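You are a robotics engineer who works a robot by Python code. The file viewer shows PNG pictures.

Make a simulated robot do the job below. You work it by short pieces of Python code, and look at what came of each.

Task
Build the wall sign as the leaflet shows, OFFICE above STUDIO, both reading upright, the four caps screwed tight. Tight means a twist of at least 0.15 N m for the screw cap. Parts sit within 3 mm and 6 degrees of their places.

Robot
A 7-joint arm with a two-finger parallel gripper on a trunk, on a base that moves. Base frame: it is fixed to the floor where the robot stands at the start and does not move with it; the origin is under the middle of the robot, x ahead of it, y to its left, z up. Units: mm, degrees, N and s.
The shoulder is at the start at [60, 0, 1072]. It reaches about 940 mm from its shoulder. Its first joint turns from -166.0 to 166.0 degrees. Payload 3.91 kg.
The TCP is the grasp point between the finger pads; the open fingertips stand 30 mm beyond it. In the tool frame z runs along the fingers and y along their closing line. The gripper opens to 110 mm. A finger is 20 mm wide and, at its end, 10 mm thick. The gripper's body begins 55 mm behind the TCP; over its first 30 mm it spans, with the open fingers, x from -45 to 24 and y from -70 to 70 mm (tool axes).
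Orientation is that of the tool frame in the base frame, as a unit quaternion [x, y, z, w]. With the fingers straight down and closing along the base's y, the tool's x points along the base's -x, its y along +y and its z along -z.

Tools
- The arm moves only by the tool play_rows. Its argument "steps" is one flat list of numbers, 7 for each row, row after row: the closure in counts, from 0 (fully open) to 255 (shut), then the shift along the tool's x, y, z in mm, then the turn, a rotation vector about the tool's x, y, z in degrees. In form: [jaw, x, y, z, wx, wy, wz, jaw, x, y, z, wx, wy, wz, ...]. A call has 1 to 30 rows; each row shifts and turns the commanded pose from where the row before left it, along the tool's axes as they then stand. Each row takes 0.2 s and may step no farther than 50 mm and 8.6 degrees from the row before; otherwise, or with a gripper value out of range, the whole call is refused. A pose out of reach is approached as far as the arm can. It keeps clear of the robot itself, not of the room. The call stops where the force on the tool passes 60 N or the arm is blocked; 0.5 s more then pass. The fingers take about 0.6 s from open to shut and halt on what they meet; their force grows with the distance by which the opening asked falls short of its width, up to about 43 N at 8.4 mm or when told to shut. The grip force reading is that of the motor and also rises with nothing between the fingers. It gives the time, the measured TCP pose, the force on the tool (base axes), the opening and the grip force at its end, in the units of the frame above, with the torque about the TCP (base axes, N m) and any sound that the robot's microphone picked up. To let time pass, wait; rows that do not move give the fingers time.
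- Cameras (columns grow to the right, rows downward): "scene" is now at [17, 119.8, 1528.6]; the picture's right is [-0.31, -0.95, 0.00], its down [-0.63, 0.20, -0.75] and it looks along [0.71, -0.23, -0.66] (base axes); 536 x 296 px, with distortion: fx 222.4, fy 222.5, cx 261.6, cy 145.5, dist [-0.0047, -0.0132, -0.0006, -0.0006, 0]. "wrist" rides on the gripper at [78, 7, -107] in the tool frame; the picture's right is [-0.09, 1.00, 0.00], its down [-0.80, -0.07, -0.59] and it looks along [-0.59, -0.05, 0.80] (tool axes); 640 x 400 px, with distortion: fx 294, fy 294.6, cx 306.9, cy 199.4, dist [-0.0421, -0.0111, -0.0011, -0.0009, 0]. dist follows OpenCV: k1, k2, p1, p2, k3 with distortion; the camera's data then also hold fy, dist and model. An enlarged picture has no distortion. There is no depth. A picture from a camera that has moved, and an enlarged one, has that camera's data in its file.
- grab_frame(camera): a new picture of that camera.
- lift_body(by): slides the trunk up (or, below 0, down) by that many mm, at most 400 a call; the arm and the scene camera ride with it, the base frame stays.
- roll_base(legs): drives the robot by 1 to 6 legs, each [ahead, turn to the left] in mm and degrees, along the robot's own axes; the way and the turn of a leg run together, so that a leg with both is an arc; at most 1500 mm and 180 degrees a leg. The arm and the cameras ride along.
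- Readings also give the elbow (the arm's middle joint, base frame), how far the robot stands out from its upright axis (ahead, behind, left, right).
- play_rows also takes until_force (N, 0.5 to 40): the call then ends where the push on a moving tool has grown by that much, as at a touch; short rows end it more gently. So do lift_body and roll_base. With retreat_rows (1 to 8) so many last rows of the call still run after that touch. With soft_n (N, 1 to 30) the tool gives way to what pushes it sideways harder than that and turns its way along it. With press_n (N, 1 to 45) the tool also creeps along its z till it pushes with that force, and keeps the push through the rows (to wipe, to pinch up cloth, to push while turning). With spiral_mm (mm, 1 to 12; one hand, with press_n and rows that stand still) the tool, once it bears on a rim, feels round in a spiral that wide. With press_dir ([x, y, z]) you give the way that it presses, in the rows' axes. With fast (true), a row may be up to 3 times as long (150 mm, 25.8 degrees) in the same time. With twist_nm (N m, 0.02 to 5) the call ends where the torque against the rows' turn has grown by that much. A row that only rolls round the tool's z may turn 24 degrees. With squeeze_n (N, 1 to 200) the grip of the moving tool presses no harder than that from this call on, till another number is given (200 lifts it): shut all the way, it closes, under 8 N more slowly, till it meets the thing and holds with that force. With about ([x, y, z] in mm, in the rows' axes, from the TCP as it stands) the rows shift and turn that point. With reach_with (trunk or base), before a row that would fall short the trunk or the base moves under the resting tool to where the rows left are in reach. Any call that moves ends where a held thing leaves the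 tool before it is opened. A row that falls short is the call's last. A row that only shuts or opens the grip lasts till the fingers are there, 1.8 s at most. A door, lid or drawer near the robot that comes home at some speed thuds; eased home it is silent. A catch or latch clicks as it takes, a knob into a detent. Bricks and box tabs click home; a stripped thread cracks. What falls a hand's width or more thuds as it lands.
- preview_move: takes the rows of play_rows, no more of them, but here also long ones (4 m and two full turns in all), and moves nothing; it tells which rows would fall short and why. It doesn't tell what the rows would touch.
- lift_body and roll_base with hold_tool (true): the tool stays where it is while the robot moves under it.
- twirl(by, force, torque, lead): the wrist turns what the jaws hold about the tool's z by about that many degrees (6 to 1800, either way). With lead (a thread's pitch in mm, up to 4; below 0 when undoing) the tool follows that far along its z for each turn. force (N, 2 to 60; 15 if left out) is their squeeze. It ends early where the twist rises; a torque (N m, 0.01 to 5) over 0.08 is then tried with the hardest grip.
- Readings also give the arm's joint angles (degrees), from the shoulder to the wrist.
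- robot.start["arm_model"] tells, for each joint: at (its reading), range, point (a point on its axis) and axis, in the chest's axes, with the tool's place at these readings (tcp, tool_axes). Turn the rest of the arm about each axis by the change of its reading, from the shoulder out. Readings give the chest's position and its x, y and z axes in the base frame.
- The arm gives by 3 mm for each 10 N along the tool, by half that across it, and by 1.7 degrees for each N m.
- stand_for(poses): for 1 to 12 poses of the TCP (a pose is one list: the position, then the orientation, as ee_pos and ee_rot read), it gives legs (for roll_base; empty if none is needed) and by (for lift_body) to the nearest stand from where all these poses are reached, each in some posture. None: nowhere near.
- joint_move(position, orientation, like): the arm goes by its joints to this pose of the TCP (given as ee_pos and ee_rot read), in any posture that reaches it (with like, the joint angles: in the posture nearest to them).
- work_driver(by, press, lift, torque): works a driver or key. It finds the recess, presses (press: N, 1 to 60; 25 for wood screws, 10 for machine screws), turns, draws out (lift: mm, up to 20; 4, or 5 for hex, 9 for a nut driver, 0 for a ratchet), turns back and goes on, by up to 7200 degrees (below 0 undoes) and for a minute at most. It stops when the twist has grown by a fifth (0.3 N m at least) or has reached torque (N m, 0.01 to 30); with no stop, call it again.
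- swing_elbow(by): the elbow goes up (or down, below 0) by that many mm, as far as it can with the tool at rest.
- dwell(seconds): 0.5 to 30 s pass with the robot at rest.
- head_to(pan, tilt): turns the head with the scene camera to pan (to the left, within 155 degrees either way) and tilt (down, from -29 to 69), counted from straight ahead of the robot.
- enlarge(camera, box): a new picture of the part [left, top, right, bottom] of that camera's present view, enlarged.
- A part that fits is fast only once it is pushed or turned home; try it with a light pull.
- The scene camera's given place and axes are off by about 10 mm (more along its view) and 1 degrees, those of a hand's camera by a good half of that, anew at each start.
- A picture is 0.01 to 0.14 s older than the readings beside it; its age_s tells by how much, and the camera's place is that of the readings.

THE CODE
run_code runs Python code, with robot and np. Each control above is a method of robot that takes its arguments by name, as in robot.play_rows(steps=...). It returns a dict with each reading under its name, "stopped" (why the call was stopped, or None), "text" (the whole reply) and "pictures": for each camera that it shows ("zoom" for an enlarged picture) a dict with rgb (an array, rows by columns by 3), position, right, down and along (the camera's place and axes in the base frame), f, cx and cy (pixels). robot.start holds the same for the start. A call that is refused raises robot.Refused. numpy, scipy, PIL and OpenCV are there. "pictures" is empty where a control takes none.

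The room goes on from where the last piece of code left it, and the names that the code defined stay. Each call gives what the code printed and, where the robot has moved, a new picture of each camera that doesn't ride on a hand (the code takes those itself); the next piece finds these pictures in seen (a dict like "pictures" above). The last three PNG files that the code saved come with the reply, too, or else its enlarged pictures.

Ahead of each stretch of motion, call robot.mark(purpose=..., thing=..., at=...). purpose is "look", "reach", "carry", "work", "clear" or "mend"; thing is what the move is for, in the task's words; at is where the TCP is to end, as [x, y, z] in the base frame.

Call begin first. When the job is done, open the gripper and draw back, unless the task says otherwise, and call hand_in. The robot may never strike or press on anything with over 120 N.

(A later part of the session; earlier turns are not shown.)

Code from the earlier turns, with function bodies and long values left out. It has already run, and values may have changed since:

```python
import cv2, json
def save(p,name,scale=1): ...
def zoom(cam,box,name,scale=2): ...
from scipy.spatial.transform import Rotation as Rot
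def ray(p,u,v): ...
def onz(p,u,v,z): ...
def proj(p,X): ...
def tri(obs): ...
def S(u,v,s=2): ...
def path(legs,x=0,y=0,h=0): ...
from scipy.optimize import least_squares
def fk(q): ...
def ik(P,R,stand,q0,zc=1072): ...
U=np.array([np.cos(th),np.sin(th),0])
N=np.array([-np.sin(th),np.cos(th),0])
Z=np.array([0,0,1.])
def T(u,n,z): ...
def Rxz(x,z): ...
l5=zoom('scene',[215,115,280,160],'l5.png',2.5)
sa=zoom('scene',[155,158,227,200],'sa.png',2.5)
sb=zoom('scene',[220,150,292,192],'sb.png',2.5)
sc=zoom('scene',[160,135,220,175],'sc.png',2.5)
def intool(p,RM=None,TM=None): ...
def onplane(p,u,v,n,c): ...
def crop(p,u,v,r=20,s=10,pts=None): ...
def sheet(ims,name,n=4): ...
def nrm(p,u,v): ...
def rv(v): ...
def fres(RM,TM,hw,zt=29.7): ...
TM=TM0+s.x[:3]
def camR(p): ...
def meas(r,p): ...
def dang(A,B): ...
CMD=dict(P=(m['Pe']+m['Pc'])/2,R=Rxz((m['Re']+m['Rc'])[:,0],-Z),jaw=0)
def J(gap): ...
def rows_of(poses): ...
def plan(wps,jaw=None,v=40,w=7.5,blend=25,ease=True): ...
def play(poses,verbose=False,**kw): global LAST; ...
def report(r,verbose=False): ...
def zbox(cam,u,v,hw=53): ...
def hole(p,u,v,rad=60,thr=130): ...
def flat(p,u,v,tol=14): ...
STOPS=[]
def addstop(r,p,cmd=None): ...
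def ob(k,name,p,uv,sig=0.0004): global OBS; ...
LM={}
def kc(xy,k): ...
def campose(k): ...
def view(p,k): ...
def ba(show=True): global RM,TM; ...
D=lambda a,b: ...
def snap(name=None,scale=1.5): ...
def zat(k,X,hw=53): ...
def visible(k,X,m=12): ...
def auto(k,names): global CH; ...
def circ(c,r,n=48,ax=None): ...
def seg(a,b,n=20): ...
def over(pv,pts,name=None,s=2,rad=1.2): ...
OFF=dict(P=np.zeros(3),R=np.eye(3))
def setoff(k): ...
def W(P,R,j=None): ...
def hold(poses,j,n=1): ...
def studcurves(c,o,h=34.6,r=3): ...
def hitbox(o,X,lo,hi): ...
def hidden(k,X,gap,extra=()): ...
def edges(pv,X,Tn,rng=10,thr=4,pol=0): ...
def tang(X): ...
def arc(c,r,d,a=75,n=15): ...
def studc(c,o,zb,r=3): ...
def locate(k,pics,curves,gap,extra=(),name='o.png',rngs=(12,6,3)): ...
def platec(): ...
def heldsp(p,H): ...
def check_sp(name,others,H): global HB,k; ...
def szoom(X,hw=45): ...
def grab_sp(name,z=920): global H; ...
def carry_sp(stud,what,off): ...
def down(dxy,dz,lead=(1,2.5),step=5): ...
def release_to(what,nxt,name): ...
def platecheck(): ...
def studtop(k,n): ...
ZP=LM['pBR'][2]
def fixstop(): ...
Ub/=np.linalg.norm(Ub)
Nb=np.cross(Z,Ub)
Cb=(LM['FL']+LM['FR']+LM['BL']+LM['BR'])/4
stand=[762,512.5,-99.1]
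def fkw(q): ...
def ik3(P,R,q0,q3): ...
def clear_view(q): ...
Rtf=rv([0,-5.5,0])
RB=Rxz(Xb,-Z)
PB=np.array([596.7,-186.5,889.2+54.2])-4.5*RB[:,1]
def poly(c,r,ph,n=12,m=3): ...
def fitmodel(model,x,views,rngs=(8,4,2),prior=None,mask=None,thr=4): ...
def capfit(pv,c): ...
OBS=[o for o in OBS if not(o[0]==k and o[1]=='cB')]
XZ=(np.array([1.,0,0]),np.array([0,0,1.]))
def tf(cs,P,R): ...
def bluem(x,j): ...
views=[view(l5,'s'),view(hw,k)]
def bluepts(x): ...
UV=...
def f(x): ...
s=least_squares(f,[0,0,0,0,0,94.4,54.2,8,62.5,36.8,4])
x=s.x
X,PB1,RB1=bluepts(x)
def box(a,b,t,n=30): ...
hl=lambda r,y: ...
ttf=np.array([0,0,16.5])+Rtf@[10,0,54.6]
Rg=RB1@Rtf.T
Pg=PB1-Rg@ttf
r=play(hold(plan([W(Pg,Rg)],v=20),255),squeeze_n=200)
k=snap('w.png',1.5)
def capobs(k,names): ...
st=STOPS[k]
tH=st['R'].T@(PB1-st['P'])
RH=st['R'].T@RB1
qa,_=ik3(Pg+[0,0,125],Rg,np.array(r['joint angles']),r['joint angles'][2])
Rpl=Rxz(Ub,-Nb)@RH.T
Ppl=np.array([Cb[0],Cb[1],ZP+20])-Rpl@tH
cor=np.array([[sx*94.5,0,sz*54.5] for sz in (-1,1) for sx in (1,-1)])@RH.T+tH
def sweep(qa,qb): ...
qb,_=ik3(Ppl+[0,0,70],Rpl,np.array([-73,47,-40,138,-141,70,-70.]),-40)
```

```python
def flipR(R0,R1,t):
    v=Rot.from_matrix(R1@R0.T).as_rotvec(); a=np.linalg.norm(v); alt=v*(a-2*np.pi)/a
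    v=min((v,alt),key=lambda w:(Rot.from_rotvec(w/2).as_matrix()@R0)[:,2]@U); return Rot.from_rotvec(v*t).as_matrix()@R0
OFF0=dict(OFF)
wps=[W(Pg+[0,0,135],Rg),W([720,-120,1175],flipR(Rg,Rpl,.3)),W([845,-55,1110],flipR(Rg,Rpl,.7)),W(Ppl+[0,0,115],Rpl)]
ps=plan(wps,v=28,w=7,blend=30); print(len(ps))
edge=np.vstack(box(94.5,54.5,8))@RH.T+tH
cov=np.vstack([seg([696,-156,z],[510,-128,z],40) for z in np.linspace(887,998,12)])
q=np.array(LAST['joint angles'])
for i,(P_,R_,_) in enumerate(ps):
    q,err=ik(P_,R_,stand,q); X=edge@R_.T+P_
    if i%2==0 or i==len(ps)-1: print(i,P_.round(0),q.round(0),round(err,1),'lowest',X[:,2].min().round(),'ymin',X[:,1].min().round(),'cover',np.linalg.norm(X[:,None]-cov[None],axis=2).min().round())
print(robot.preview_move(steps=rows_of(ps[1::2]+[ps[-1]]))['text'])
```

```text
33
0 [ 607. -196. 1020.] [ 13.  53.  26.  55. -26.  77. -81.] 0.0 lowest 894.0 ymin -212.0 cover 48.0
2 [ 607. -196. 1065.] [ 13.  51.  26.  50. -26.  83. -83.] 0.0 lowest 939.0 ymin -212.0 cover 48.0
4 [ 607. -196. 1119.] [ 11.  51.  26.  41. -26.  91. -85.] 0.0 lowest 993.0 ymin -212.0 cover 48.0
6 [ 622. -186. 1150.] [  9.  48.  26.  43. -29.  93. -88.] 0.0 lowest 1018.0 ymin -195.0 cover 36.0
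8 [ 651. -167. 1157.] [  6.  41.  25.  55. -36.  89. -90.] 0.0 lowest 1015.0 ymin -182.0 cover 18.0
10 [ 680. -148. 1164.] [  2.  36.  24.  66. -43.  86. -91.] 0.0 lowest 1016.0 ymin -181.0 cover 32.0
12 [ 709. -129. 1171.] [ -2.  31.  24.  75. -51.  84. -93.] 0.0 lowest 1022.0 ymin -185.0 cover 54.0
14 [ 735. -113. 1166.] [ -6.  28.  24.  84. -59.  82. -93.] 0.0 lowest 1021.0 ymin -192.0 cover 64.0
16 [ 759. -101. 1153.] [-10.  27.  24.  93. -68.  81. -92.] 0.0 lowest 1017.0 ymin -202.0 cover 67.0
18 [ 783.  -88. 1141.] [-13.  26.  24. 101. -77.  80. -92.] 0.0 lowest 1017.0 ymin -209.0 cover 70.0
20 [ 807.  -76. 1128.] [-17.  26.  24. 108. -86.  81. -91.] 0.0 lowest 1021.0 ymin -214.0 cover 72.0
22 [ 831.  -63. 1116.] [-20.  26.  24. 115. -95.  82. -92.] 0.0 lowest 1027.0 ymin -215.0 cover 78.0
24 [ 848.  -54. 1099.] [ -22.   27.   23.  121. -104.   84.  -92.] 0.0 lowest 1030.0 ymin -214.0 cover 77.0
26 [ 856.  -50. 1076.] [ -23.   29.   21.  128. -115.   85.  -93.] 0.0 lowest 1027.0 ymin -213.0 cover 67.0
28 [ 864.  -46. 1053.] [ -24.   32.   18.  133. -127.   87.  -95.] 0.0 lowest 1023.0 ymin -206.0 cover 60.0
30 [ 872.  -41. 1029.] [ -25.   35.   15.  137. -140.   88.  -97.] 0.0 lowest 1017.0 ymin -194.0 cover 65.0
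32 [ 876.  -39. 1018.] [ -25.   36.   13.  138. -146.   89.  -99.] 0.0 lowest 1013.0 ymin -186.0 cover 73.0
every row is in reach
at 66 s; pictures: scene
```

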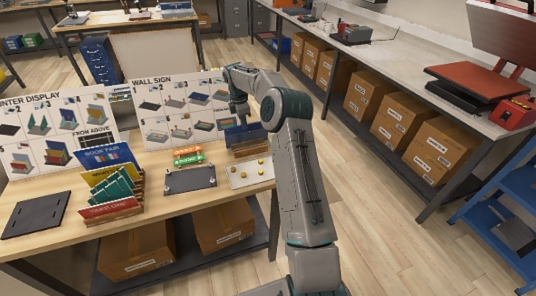

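```python
wps=[W(Pg+[0,0,140],Rg),W([735,-115,1192],flipR(Rg,Rpl,.3)),W([848,-55,1115],flipR(Rg,Rpl,.7)),W(Ppl+[0,0,115],Rpl)]
ps=plan(wps,v=31,w=8,blend=30); print(len(ps))
robot.mark(purpose='carry',thing='blue plate onto the four studs',at=list(np.round(Ppl)))
r=play(ps)
k=snap('w.png',2)
```

```text
29
t 71.8 pos [875.4, -36.9, 1018.8] err [-0.17  2.33  1.06] [-0.    0.23 -0.06] F [-0.5, 0.2, -1.9] T [0.1, -0.02, 0.02] gap 7.0 42.8 q [-25.9, 35.7, 12.3, 138.5, -145.4, 89.0, -99.6] chest [761.7, 513.0, 1072.2] stop None
  | joints allow a turn about the tool's z of: [310.0, -160.0]
at 72 s; pictures: scene, w.png
```

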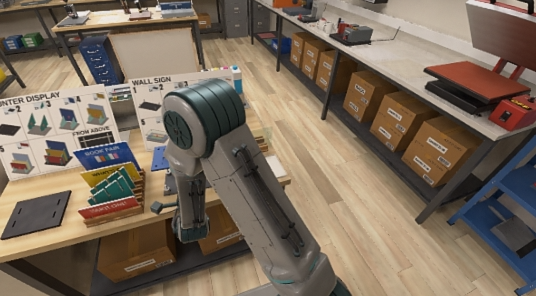

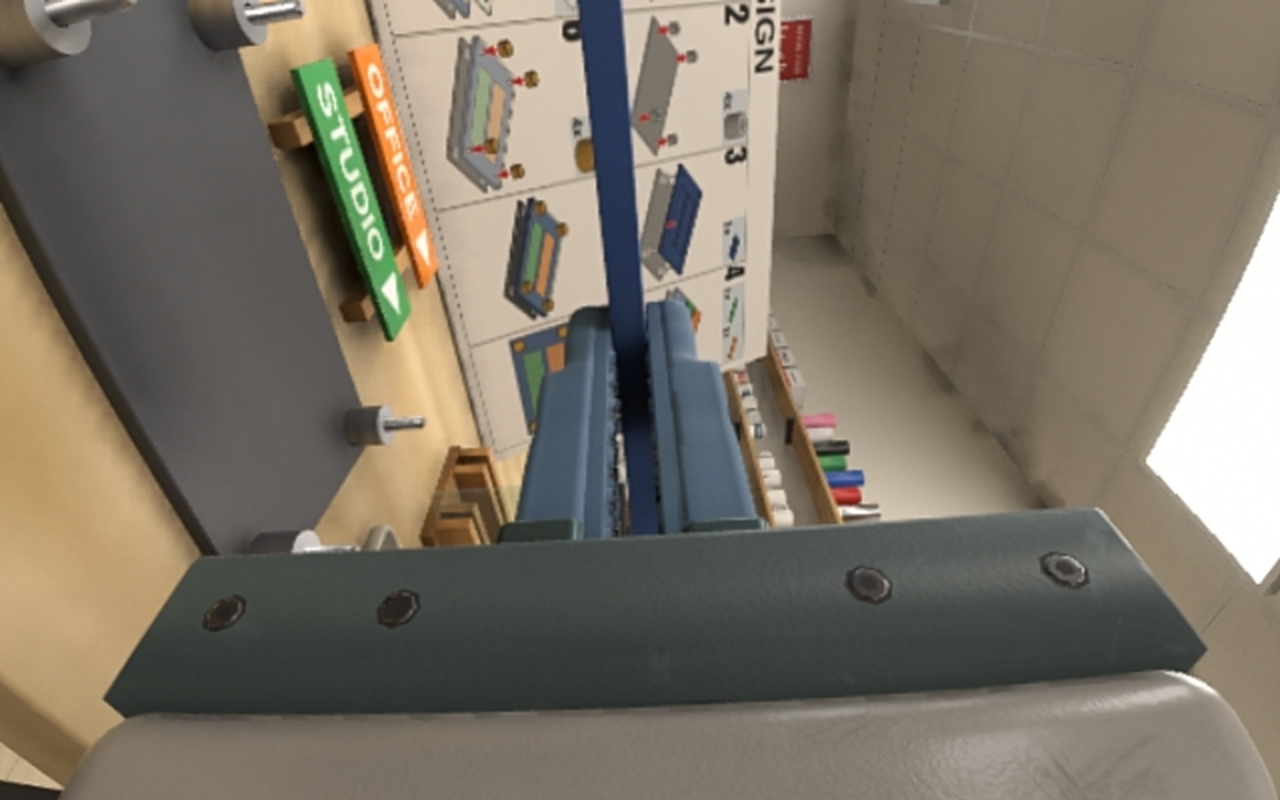

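```python
CH=[]
for n in ('BR','BL'): studtop(k,n)
qa=np.array(LAST['joint angles']); qb,_=ik3(Ppl+[0,0,55],Rpl,qa,-42); print(qb,clear_view(qb)); sweep(qa,qb)
```

```text
BR [1. 0.]; BL [-0.5  2.3]; [ -76.04   58.35  -42.    135.94 -137.83   68.99  -61.21] [118, 161, 152, 186]
0.0 [ 877.  -37. 1019.] [[976.0, -79.0, 1020.0], [793.0, -34.0, 1020.0], [950.0, -185.0, 1020.0], [767.0, -140.0, 1020.0]] [ 833.  215. 1360.] [ 966.   51. 1023.]
0.1 [877. -36. 996.] [[976.0, -77.0, 995.0], [793.0, -32.0, 995.0], [951.0, -183.0, 990.0], [767.0, -138.0, 991.0]] [ 854.  211. 1349.] [ 966.   53. 1003.]
0.2 [876. -34. 975.] [[976.0, -75.0, 973.0], [792.0, -30.0, 975.0], [950.0, -181.0, 965.0], [766.0, -136.0, 967.0]] [ 877.  209. 1338.] [965.  55. 986.]
0.3 [874. -32. 958.] [[974.0, -73.0, 955.0], [790.0, -28.0, 958.0], [948.0, -179.0, 944.0], [764.0, -134.0, 947.0]] [ 900.  210. 1327.] [964.  56. 971.]
0.4 [872. -30. 945.] [[971.0, -72.0, 941.0], [788.0, -26.0, 945.0], [945.0, -177.0, 929.0], [762.0, -131.0, 933.0]] [ 924.  214. 1316.] [962.  57. 959.]
0.5 [870. -30. 936.] [[969.0, -72.0, 931.0], [786.0, -25.0, 936.0], [942.0, -177.0, 918.0], [759.0, -130.0, 924.0]] [ 947.  221. 1305.] [960.  57. 950.]
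0.6 [868. -30. 931.] [[967.0, -72.0, 926.0], [784.0, -25.0, 932.0], [939.0, -177.0, 914.0], [756.0, -130.0, 920.0]] [ 971.  231. 1294.] [958.  57. 945.]
0.7 [867. -31. 931.] [[965.0, -74.0, 927.0], [783.0, -26.0, 932.0], [938.0, -178.0, 916.0], [755.0, -131.0, 922.0]] [ 993.  244. 1282.] [957.  56. 943.]
0.8 [867. -33. 936.] [[966.0, -75.0, 932.0], [783.0, -29.0, 937.0], [939.0, -181.0, 924.0], [756.0, -134.0, 929.0]] [1015.  259. 1271.] [958.  54. 946.]
0.9 [870. -36. 945.] [[969.0, -78.0, 943.0], [786.0, -32.0, 946.0], [942.0, -183.0, 939.0], [759.0, -137.0, 942.0]] [1035.  277. 1259.] [960.  52. 952.]
1.0 [875. -38. 959.] [[975.0, -79.0, 959.0], [791.0, -35.0, 959.0], [949.0, -185.0, 959.0], [765.0, -141.0, 959.0]] [1054.  298. 1248.] [964.  51. 963.]
at 72 s; pictures: 183_zoom.png, 184_zoom.png
```

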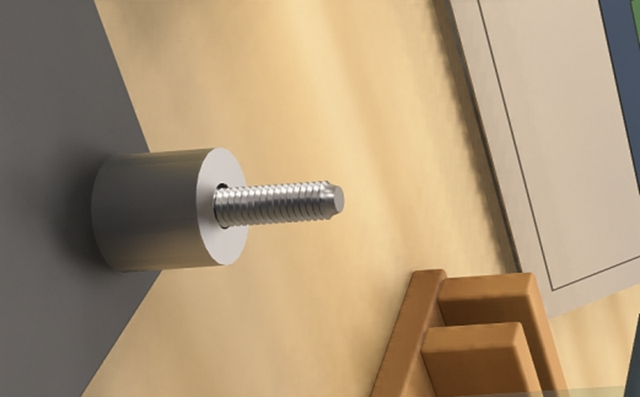

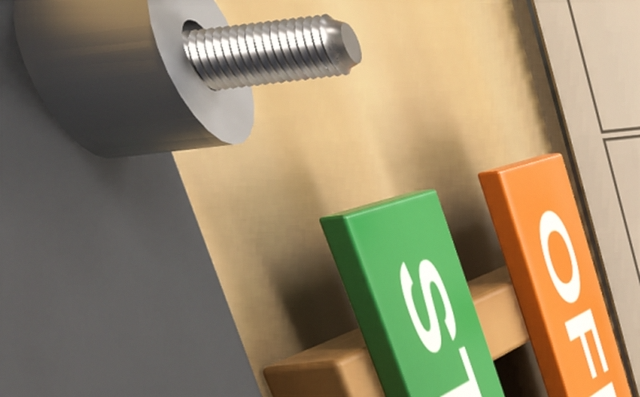

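```python
for n in ('FL',): studtop(k,n)
sheet(CH,'ch.png',3); ba(False); setoff(k); ZP=LM['pBR'][2]
def frame():
    global Ub,Nb,Cb
    Ub=LM['FL']-LM['FR']+LM['BL']-LM['BR']; Ub[2]=0; Ub/=np.linalg.norm(Ub); Nb=np.cross(Z,Ub); Cb=(LM['FL']+LM['FR']+LM['BL']+LM['BR'])/4; print(Cb,np.degrees(np.arctan2(Ub[1],Ub[0])),D('FL','FR'),D('BL','BR'),D('FL','BL'),D('FR','BR'))
frame()
qb,_=ik3(Ppl+[0,0,100],Rpl,qa,-38); print(qb,clear_view(qb)); sweep(qa,qb)
print(clear_view(ik3(Ppl+[0,0,22],Rpl,qb,-38)[0]))
```

```text
FL [7.7 3.3]; rms 0.45 finger 0.54 TM [  76.04    3.84 -100.85] rot [0.39 0.19 0.32] k% [-0.23 -0.14 -0.46] scene [ 6.09 12.31 17.1   0.8  -0.07 -0.42  0.28]
outliers []
OFF [0.19 2.54 0.82] [-0.02  0.19 -0.01]
[ 870.36 -110.32  918.92] -13.577249898471333 160.07 159.93 79.55 79.86
[ -71.25   45.9   -38.    138.08 -140.93   70.88  -71.66] [70, 114, 96, 131]
0.0 [ 877.  -37. 1019.] [[976.0, -79.0, 1020.0], [793.0, -34.0, 1020.0], [950.0, -185.0, 1020.0], [767.0, -140.0, 1020.0]] [ 833.  215. 1360.] [ 966.   52. 1023.]
0.1 [ 877.  -37. 1006.] [[977.0, -77.0, 1005.0], [793.0, -33.0, 1007.0], [951.0, -183.0, 1003.0], [767.0, -139.0, 1004.0]] [ 850.  215. 1355.] [ 966.   53. 1012.]
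0.2 [877. -36. 995.] [[976.0, -76.0, 993.0], [792.0, -33.0, 996.0], [951.0, -182.0, 989.0], [767.0, -139.0, 992.0]] [ 868.  218. 1350.] [ 965.   54. 1002.]
0.3 [876. -35. 987.] [[975.0, -75.0, 984.0], [792.0, -32.0, 988.0], [950.0, -181.0, 978.0], [767.0, -138.0, 982.0]] [ 886.  222. 1345.] [964.  55. 995.]
0.4 [875. -35. 981.] [[974.0, -75.0, 977.0], [790.0, -32.0, 982.0], [949.0, -181.0, 971.0], [765.0, -138.0, 975.0]] [ 904.  228. 1341.] [963.  55. 989.]
0.5 [873. -34. 978.] [[973.0, -75.0, 974.0], [789.0, -32.0, 979.0], [948.0, -181.0, 967.0], [764.0, -137.0, 972.0]] [ 921.  235. 1336.] [962.  55. 986.]
0.6 [873. -35. 977.] [[972.0, -75.0, 973.0], [788.0, -32.0, 979.0], [947.0, -181.0, 967.0], [763.0, -138.0, 972.0]] [ 939.  244. 1332.] [962.  54. 986.]
0.7 [872. -35. 980.] [[972.0, -76.0, 976.0], [788.0, -32.0, 981.0], [946.0, -182.0, 970.0], [762.0, -138.0, 976.0]] [ 955.  254. 1328.] [961.  54. 987.]
0.8 [872. -36. 985.] [[972.0, -77.0, 982.0], [788.0, -33.0, 987.0], [946.0, -183.0, 978.0], [762.0, -139.0, 982.0]] [ 971.  267. 1323.] [961.  53. 992.]
0.9 [873. -37. 993.] [[973.0, -78.0, 992.0], [789.0, -34.0, 994.0], [947.0, -184.0, 989.0], [763.0, -140.0, 992.0]] [ 987.  280. 1319.] [962.  52. 998.]
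1.0 [ 875.  -38. 1004.] [[975.0, -79.0, 1004.0], [791.0, -35.0, 1004.0], [949.0, -185.0, 1004.0], [765.0, -141.0, 1004.0]] [1001.  296. 1316.] [ 964.   51. 1008.]
[132, 172, 165, 194]
at 72 s; pictures: ch.png
```

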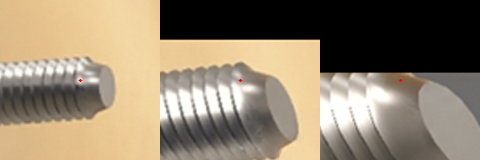

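```python
OBS=[o for o in OBS if o[0]!=k]; STOPS[k]['P']=STOPS[k]['P0'].copy(); STOPS[k]['R']=STOPS[k]['R0'].copy(); ba(False); CH=[]
for n,d in (('BR',(18,6)),('BL',(25,22)),('FL',(38,34))):
    p,uv=zat(k,LM[n]); u2=flat(p,*(uv+d),tol=7); ob(k,n,p,u2,0.0006); print(u2-uv)
sheet(CH,'ch.png',3); ba(False); setoff(k); ZP=LM['pBR'][2]; frame(); st=STOPS[k]; print(st['P'],st['Pe'],st['Pc'],st['Pf'])
```

```text
rms 0.45 finger 0.49 TM [  76.02    3.84 -100.62] rot [0.39 0.25 0.29] k% [-0.12 -0.18 -0.28] scene [ 6.41 13.31 17.02  0.76 -0.03 -0.4   0.27]
outliers []
[17.48  2.97]
[25.29 20.28]
[40.51 32.3 ]
rms 0.46 finger 0.54 TM [  76.2     3.98 -100.55] rot [0.42 0.29 0.33] k% [-0.11 -0.19 -0.07] scene [ 6.71 12.9  15.44  0.68  0.   -0.45  0.31]
outliers []
OFF [ 1.54  2.66 -0.02] [ 0.12  0.16 -0.03]
[ 869.96 -110.07  919.52] -13.506903481650346 159.63 159.68 79.89 79.87
[ 877.1   -36.57 1017.72] [ 875.4  -36.9 1018.8] [ 876.    -37.29 1018.36] [ 875.98  -37.07 1019.24]
at 72 s; pictures: ch.png
```

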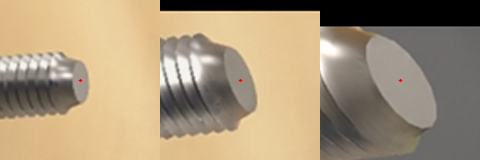

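```python
def jmove(P,R,q):
    global LAST
    r=robot.joint_move(position=[float(a) for a in P],orientation=[float(a) for a in Rot.from_matrix(R).as_quat()],like=[float(a) for a in q]); LAST=r
    CMD.update(P=np.array(P,float),R=R.copy()); report(r); return r
robot.mark(purpose='carry',thing='blue plate onto the four studs',at=list(np.round(Ppl)))
r=jmove(Ppl+[0,0,100],Rpl,qb)
OFF.update(P=np.array([1.,0.5,-1.]),R=np.eye(3))
r=play(plan([W(Ppl+[0,0,32],Rpl)],v=25))
k=snap('w.png',2); ps_=szoom(Cb,45); save(ps_,'s.png',2.5)
```

```text
t 74.0 pos [875.9, -37.1, 1004.1] err [ 0.77  1.15 -0.08] [ 0.05  0.19 -0.11] F [-0.9, 1.1, -1.2] T [0.13, 0.02, -0.01] gap 7.0 43.1 q [-70.7, 45.4, -37.2, 138.2, -140.9, 71.3, -72.4] chest [761.8, 512.9, 1072.7] stop None
t 75.4 pos [874.9, -39.3, 937.9] err [ 0.77 -0.55  0.72] [ 0.05  0.19 -0.11] F [-0.8, -0.2, -1.0] T [0.11, 0.0, 0.0] gap 7.0 43.1 q [-67.4, 57.2, -32.0, 134.5, -137.2, 76.2, -66.3] chest [761.9, 512.9, 1072.7] stop None
  | joints allow a turn about the tool's z of: [290.0, -180.0]
at 75 s; pictures: scene, w.png, s.png
```

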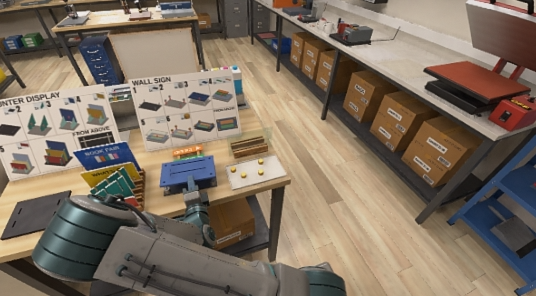

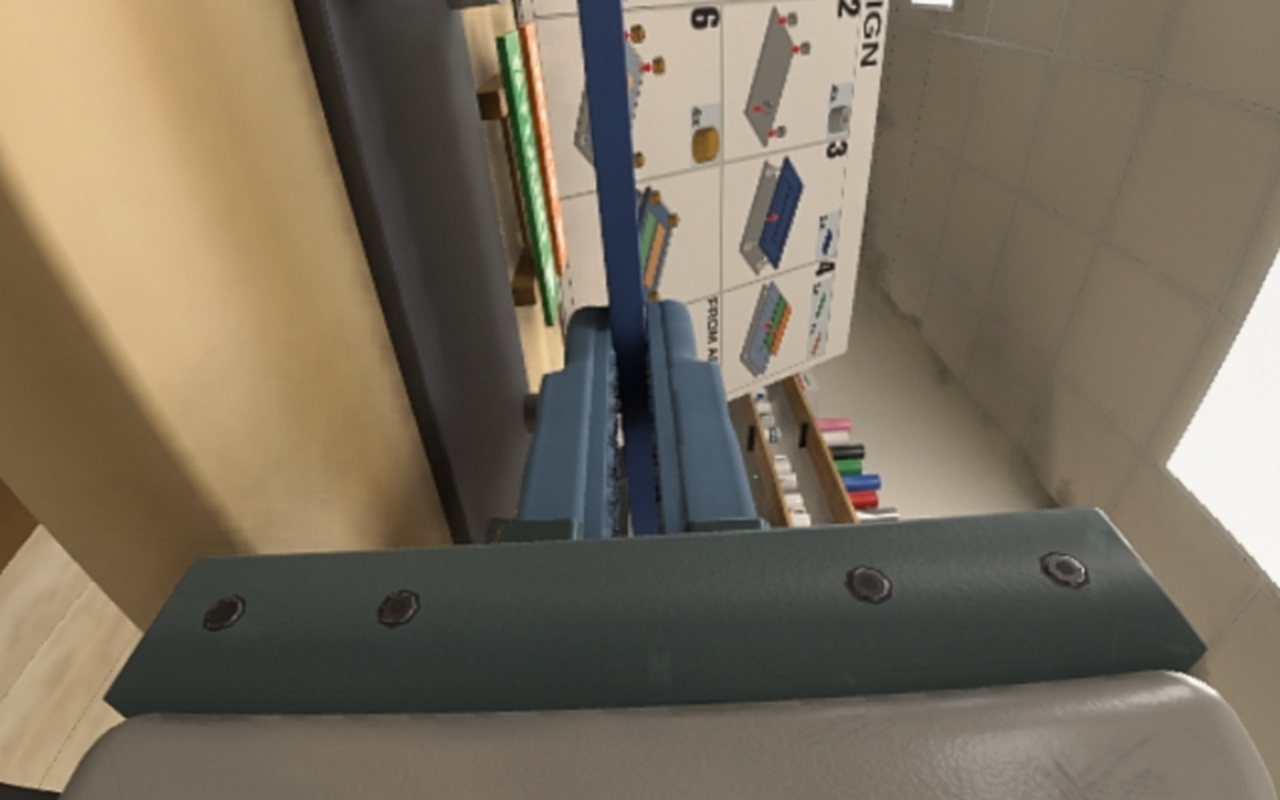

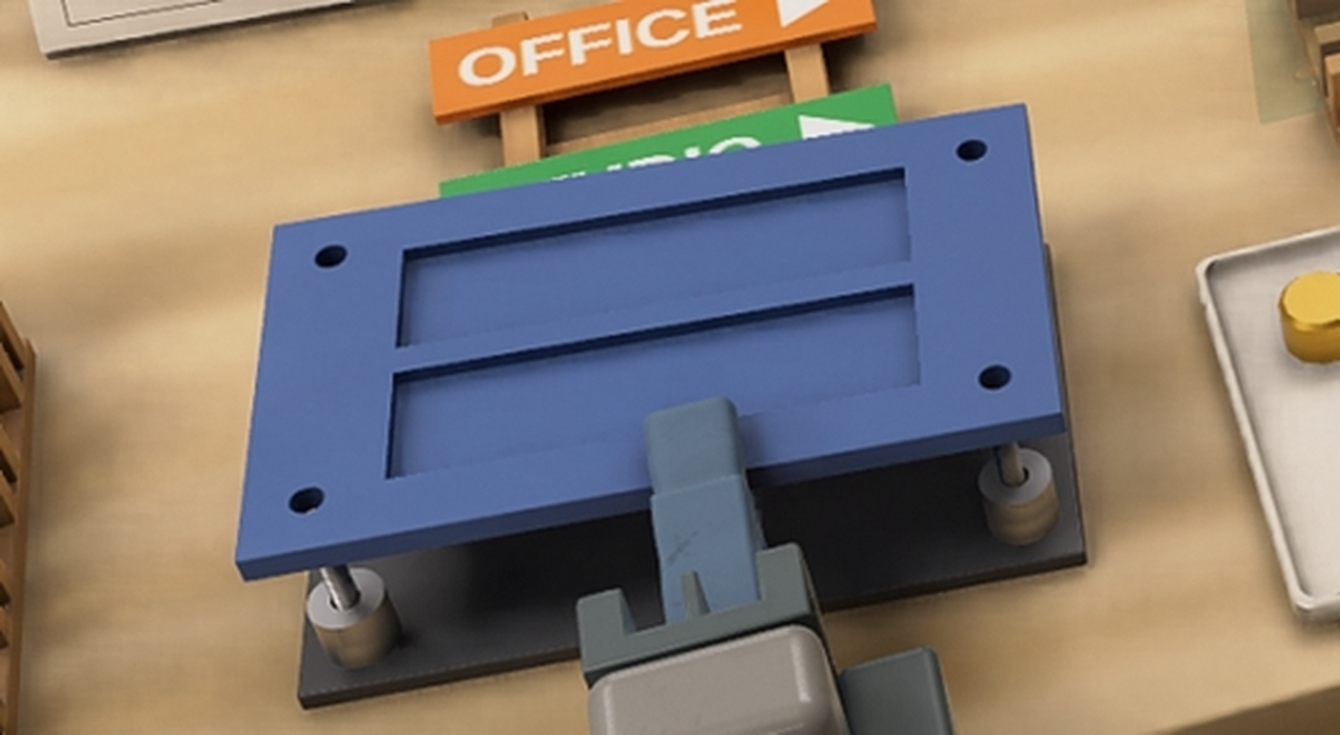

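```python
def warp_to(src,dst):
    s=dst['f']/src['f']; M=np.array([[s,0,dst['cx']-s*src['cx']],[0,s,dst['cy']-s*src['cy']]]); return cv2.warpAffine(src['rgb'],M,dst['rgb'].shape[1::-1],flags=cv2.INTER_CUBIC)
def shift(src,dst,uv,r=12):
    a=cv2.cvtColor(warp_to(src,dst),cv2.COLOR_RGB2GRAY).astype(np.float32); b=cv2.cvtColor(dst['rgb'],cv2.COLOR_RGB2GRAY).astype(np.float32)
    u,v=[int(round(t)) for t in uv]; M=np.array([[1,0,u-r],[0,1,v-r]],np.float32)
    cc,M=cv2.findTransformECC(a[v-r:v+r+1,u-r:u+r+1].copy(),b,M,cv2.MOTION_TRANSLATION,(3,100,1e-6),None,3); return np.r_[M[:,2]-[u-r,v-r],cc]
for src,a in ((sc,(490,70)),(sc,(820,50)),(sa,(400,700)),(sa,(1000,585)),(sb,(1300,300)),(sb,(1215,275))): print(shift(src,ps_,S(*a,2.5)))
wz1=zbox('wrist',265,70,110); wz2=zbox('wrist',270,210,110); st=STOPS[k]
def stripc(c): 
    P_=[LM[c+n] for n in ('FR','FL','BL','BR')]; return [seg(P_[i],P_[(i+1)%4],30 if i%2==0 else 10) for i in range(4)]
cv=platec()[0::2]+stripc('g')+tf(box(94.5,54.5,8)[:4],st['P']+st['R']@tH,st['R']@RH)
over(view(wz1,k),cv,'o.png',s=2); over(view(ps_,'s'),tf(box(94.5,54.5,8)+hl(4,4),st['P']+st['R']@tH,st['R']@RH),'s.png',s=2.5,rad=1);
```

```text
[ 0.44 -0.45  0.98]
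[ 0.58 -0.39  1.  ]
[ 41.55 -10.51   0.98]
[20.8  -5.52  0.96]
[ 0.38 -0.2   0.93]
[ 0.39 -0.29  0.96]
at 75 s; pictures: o.png, s.png
```

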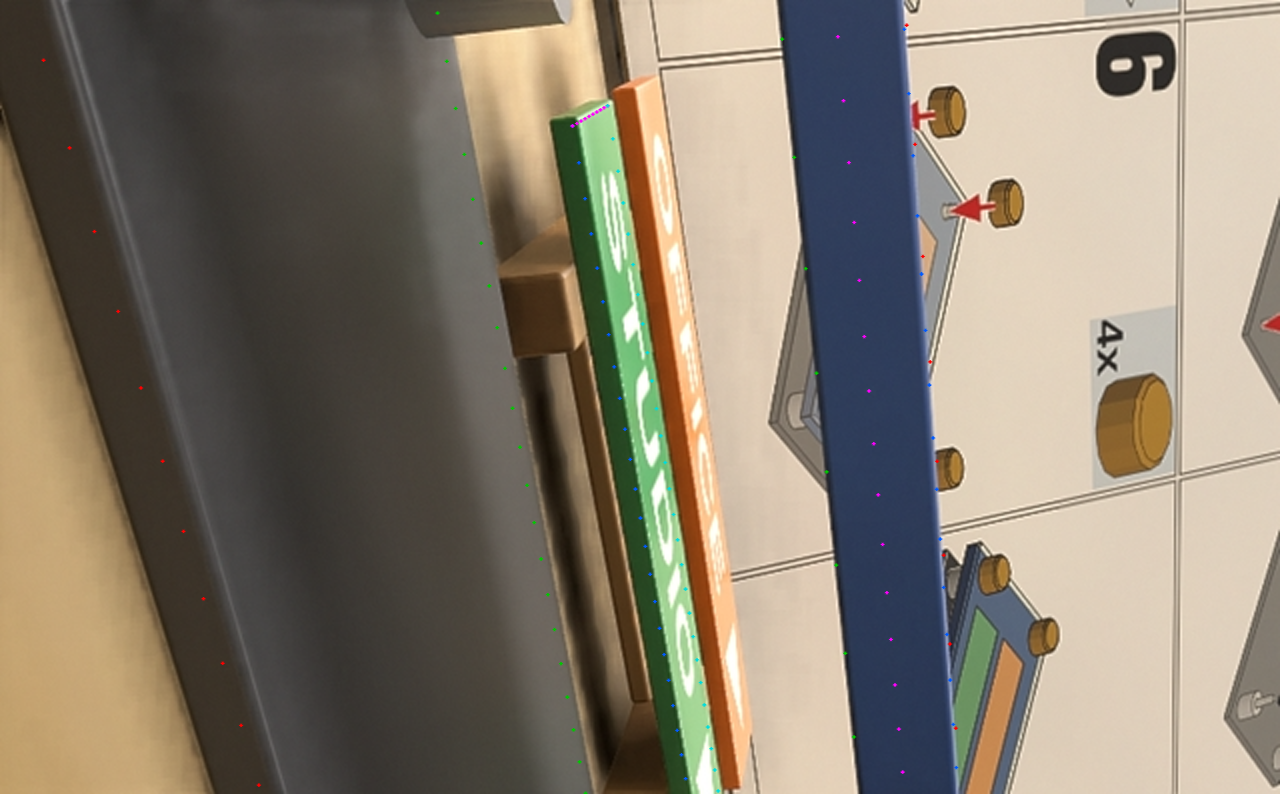

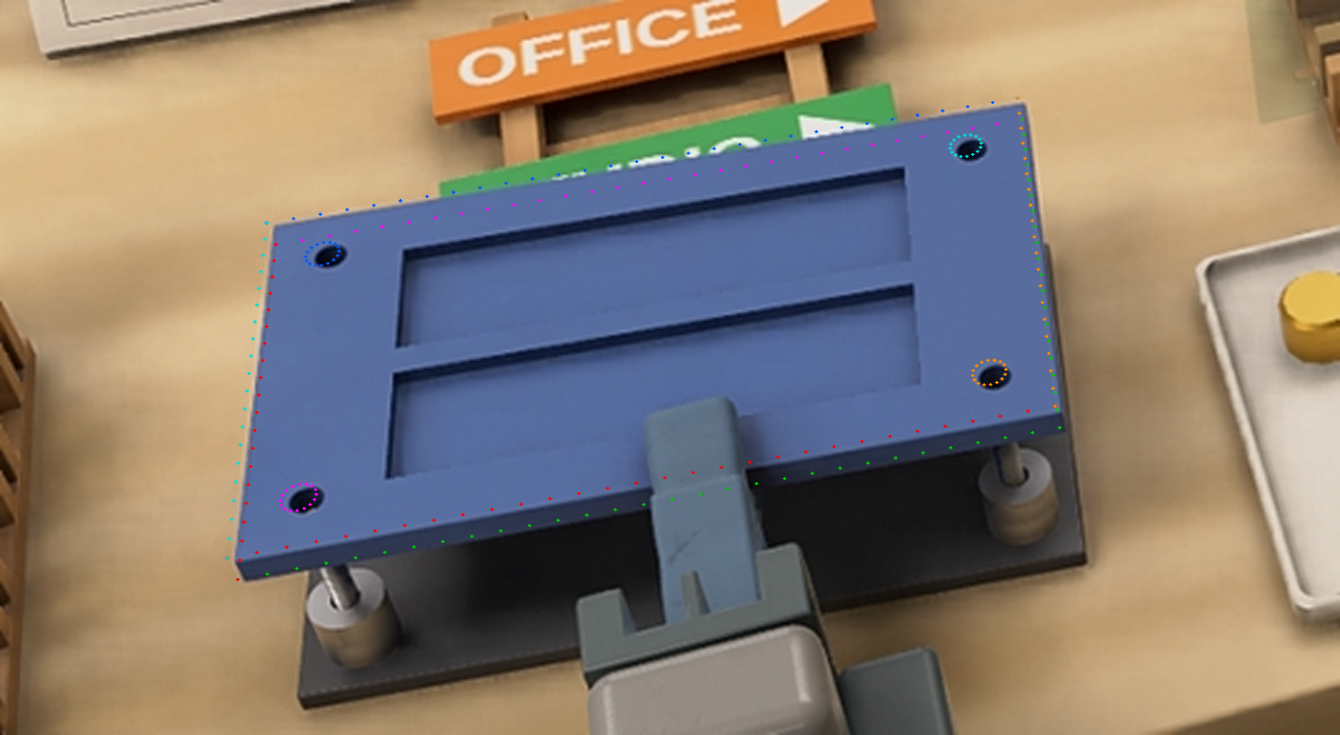

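```python
def sview(p,refs=None):
    """scene picture, shifted by what static patches show"""
    refs=refs or SREF; ds=[]
    for src,X in refs:
        uv=proj(view(p,'s'),X)[0]; q=p
        if not(16<uv[0]<520 and 16<uv[1]<278): q=szoom(X); uv=proj(view(q,'s'),X)[0]
        try: d=shift(src,q,uv)
        except Exception: continue
        if d[2]>0.9 and np.abs(d[:2]).max()<4: ds.append(d[:2]/q['f'])
    d=np.median(ds,0)*p['f']; print('scene shift',d,len(ds)); v=view(p,'s'); v['cx']+=d[0]; v['cy']+=d[1]; return v
SREF=[(src,onz(view(ps_,'s'),*S(*a,2.5),890)) for src,a in ((sc,(490,70)),(sc,(820,50)),(sb,(1215,275)))]
def handheight():
    global wz1
    st=STOPS[k]; wz1=zbox('wrist',275,90,130); pv=view(wz1,k)
    cv=[seg(LM['pBL'],LM['pBR'],80)[14:50]]
    locate(k,[wz1],cv,8,name=None,rngs=(12,5))
    cv+=[seg(LM['gFL'],LM['gFR'],40)[1:30],seg(LM['gFL'],LM['gBL'],8)[1:-1],seg(LM['pFL'],LM['pFR'],80)[14:70]-[0,0,.3]]
    locate(k,[wz1],cv,8,name=None,rngs=(3,2)); over(view(wz1,k),cv,'o.png',s=1.5,rad=1); setoff(k)
HOLES=np.array([[sx*79.9,0,sz*39.95] for sz in (-1,1) for sx in (1,-1)]); HN=('FL','FR','BL','BR')
def bluecheck():
    global ps_,PBn,RBn
    st=STOPS[k]; ps_=szoom(Cb,45); pv=sview(ps_); P0=st['P']+st['R']@tH; R0=st['R']@RH
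    def pose(x): 
        R=rv([0,0,x[2]])@R0@rv([x[3],0,0]); return P0+R0@[0,0,-48]+[x[0],x[1],0]+R@[0,0,48],R
    def model(x,j):
        a,b,rh=x[4:7]
        cs=[circ(h+[0,4,0],rh,20,XZ) for h in HOLES]+[seg([-a+3,4,b],[a-3,4,b],30),seg([a,4,-b+3],[a,4,b-3],20),seg([-a,4,15],[-a,4,b-3],12),seg([10,4,-b],[a-3,4,-b],15),seg([-a+3,4,-b],[-30,4,-b],15)]
        return tf(cs,*pose(x))
    x,med,n=fitmodel(model,[0,0,0,0,94.2,54.2,4],[pv],(4,3,2),prior=lambda y:np.r_[(y[4]-y[5]-39.95)/0.05]); print(x,med,n)
    PBn,RBn=pose(x); over(pv,model(x,0),'s.png',s=2.5,rad=.9)
    E=np.array([PBn+RBn@(h-[0,4,0])-LM[n] for h,n in zip(HOLES,HN)]); print('hole bottoms minus stud tops\n',E,dang(RBn,Rxz(Ub,-Nb))); return E
handheight(); E=bluecheck()
st=STOPS[k]; print('body vs table edge',[(st['P']+st['R']@np.array(a)-E.mean(0)-Cb)@N-120 for a in ([24,-40,-55],[-45,-40,-55])])
```

```text
n 36 med 0.5 vs meas [ 0.02  0.07 -1.89  0.   -0.08 -0.01] P [874.98 -39.18 934.58]
n 88 med 0.51 vs meas [-0.59  0.03 -2.05  0.01 -0.15 -0.03] P [874.38 -39.22 934.42]
OFF [ 0.24 -0.46 -2.76] [ 0.1  -0.02  0.01]
scene shift [ 0.45 -0.37] 3
[-0.38  0.28 -0.09 -0.07 94.77 54.83  3.69] 0.19 173
hole bottoms minus stud tops
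 [[-0.95 -0.9  10.93]
 [-1.04 -0.55 10.97]
 [-1.11 -0.87 10.87]
 [-1.15 -0.56 10.89]] [ 0.04 -0.01 -0.11]
body vs table edge [np.float64(6.682815495109324), np.float64(6.516505408721628)]
at 75 s; pictures: o.png, s.png
```

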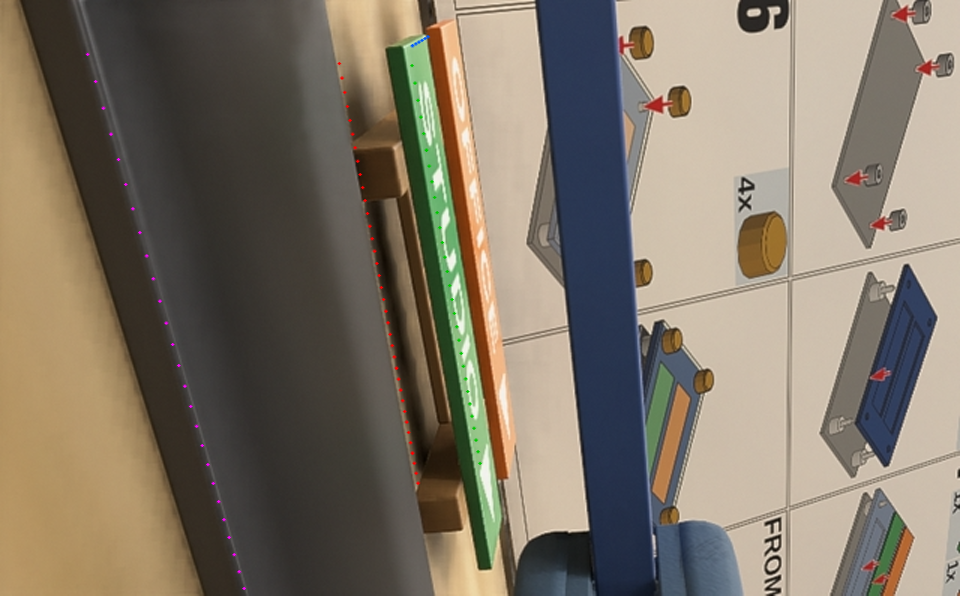

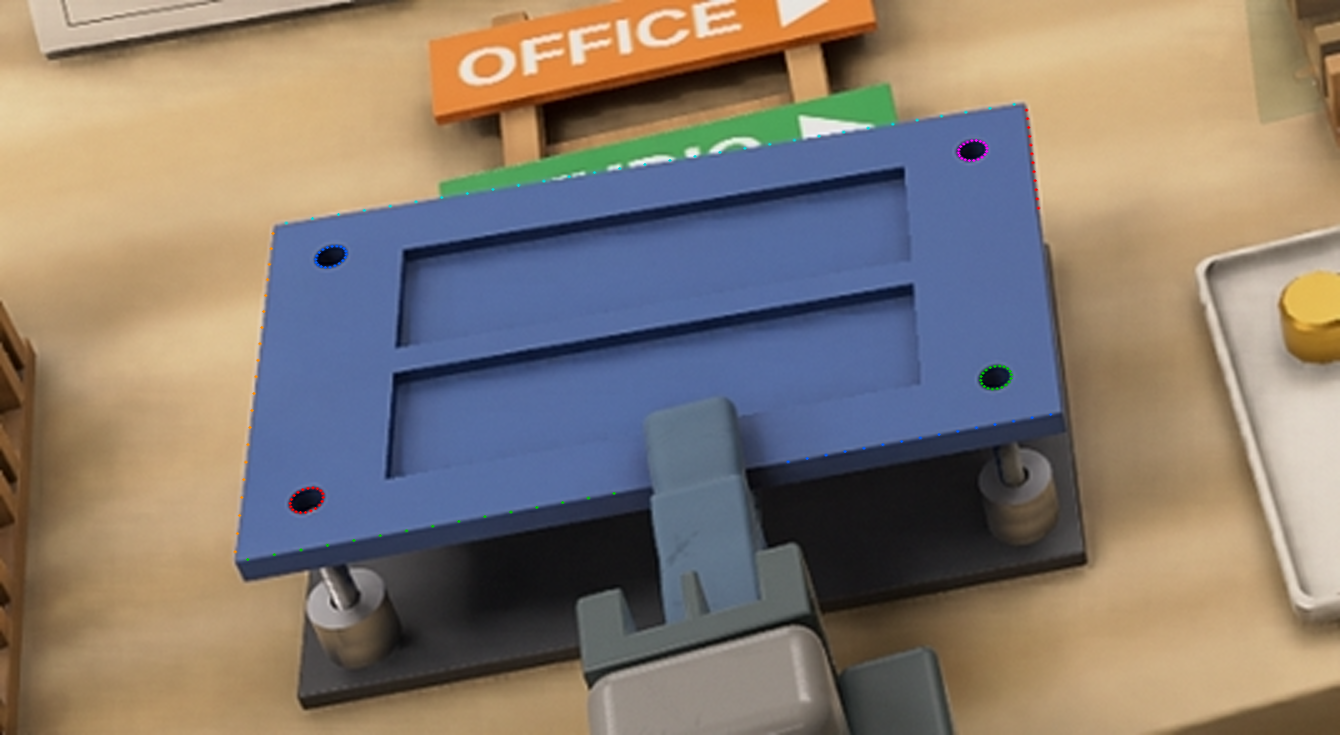

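```python
def corr(E,dz,yaw,Pc):
    Rz=rv([0,0,-yaw]); d=-E.mean(0); d[2]=dz
    return (Pc+Rz@(CMD['P']-Pc)+d,Rz@CMD['R'])
r=play(plan([corr(E,-(E[:,2].mean()-1.8),dang(RBn,Rxz(Ub,-Nb))[2],PBn)],v=12))
k=snap(); handheight(); E=bluecheck()
```

```text
t 76.4 pos [875.4, -38.5, 926.6] err [ 0.34 -0.48 -1.46] [ 0.05  0.19 -0.22] F [-0.2, 0.7, -1.3] T [0.09, -0.02, 0.01] gap 7.0 42.7 q [-67.2, 58.7, -31.3, 133.9, -136.4, 76.7, -65.8] chest [761.9, 512.8, 1072.7] stop None
  | joints allow a turn about the tool's z of: [290.0, -180.0]
n 36 med 0.29 vs meas [ 0.01  0.05 -0.55  0.01 -0.01 -0.  ] P [875.93 -38.42 925.91]
n 93 med 0.78 vs meas [ 0.2   1.2  -0.27 -0.05 -0.02 -0.  ] P [876.12 -37.27 926.18]
OFF [ 1.07  0.75 -1.88] [ 0.01  0.14 -0.13]
scene shift [ 0.47 -0.42] 3
[-1.58 -0.32 -0.17  0.1  94.73 54.78  3.66] 0.05 173
hole bottoms minus stud tops
 [[-0.47  0.31  2.52]
 [-0.49  0.94  2.94]
 [-0.77  0.37  2.39]
 [-0.74  0.97  2.79]] [ 0.12  0.11 -0.22]
at 76 s; pictures: scene, o.png, s.png
```

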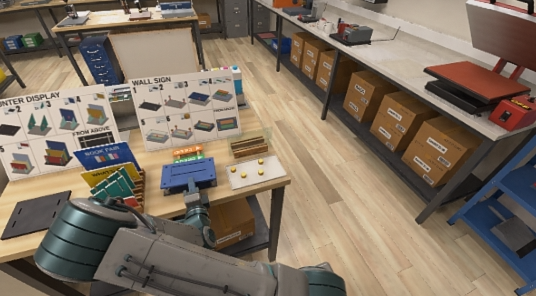

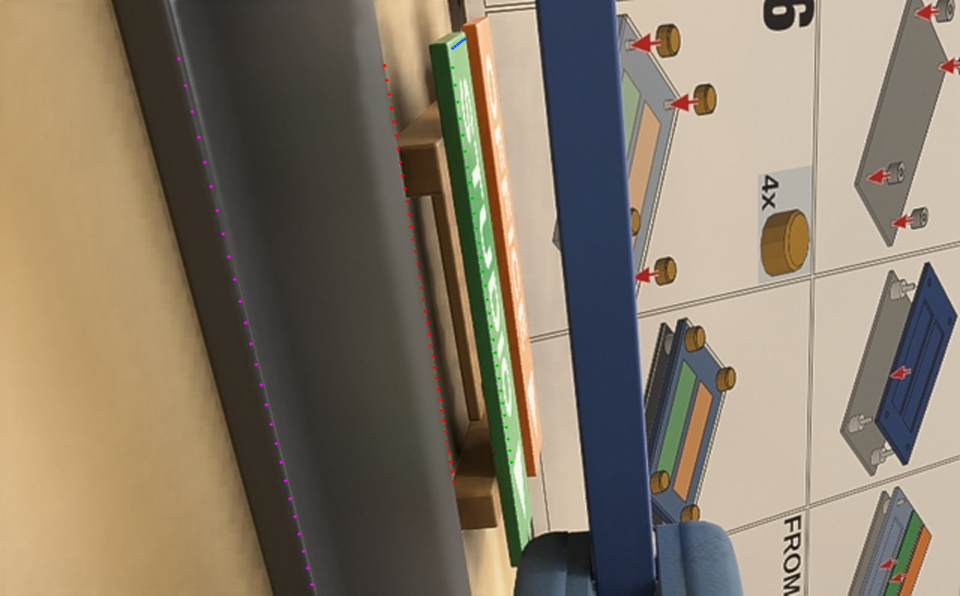

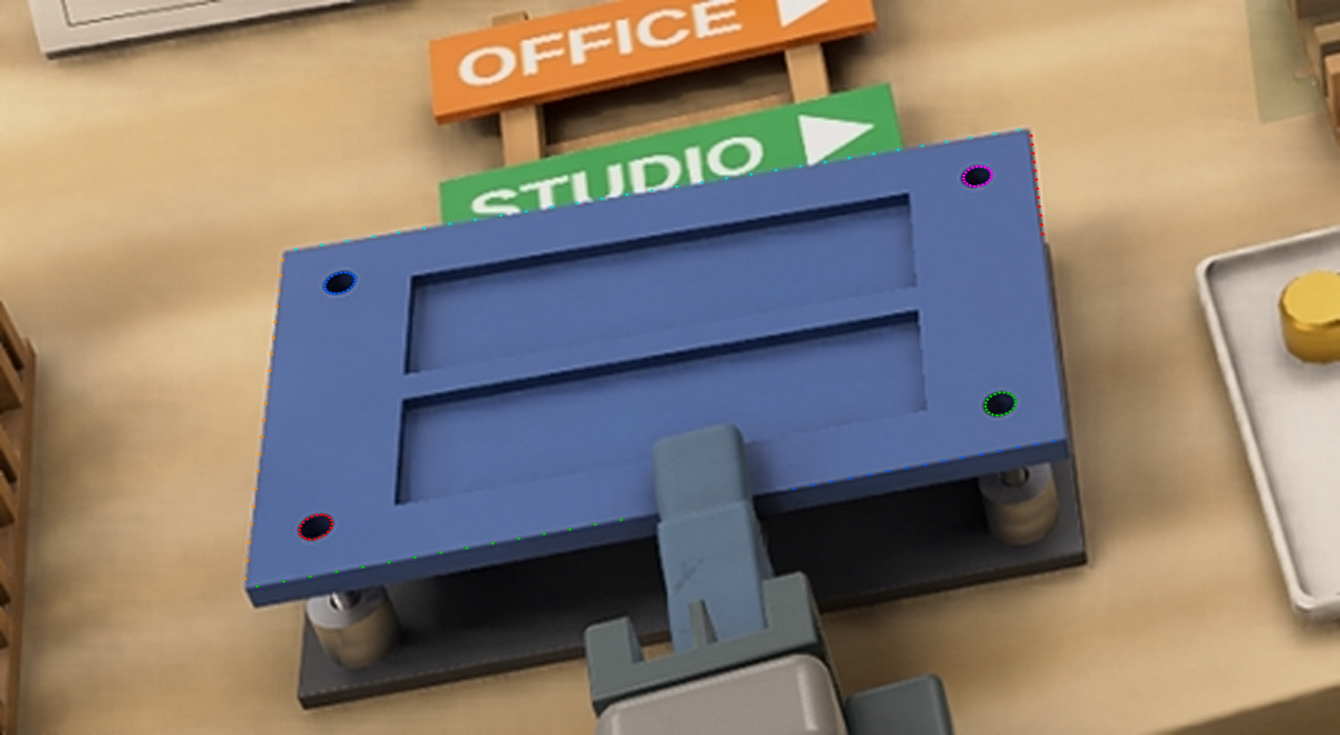

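```python
ps=down([0.6,-0.2],2.1+LM['FL'][2]-(ZP+16)-0.3,lead=(0.6,2.0,4.0),step=4)
r=play(ps,until_force=3); fixstop()
k=snap('w.png',1.5); ps_=szoom(Cb,45); save(ps_,'s.png',2.5)
```

```text
t 78.4 pos [874.1, -40.1, 906.9] err [-1.56 -1.88 -0.77] [ 0.05  0.19 -0.22] F [0.6, 0.8, -2.4] T [0.11, -0.01, -0.03] gap 7.0 43.0 q [-66.4, 62.0, -30.0, 132.3, -135.3, 77.8, -64.6] chest [761.8, 512.9, 1072.7] stop None
  | joints allow a turn about the tool's z of: [290.0, -170.0]
at 78 s; pictures: scene, w.png, s.png
```

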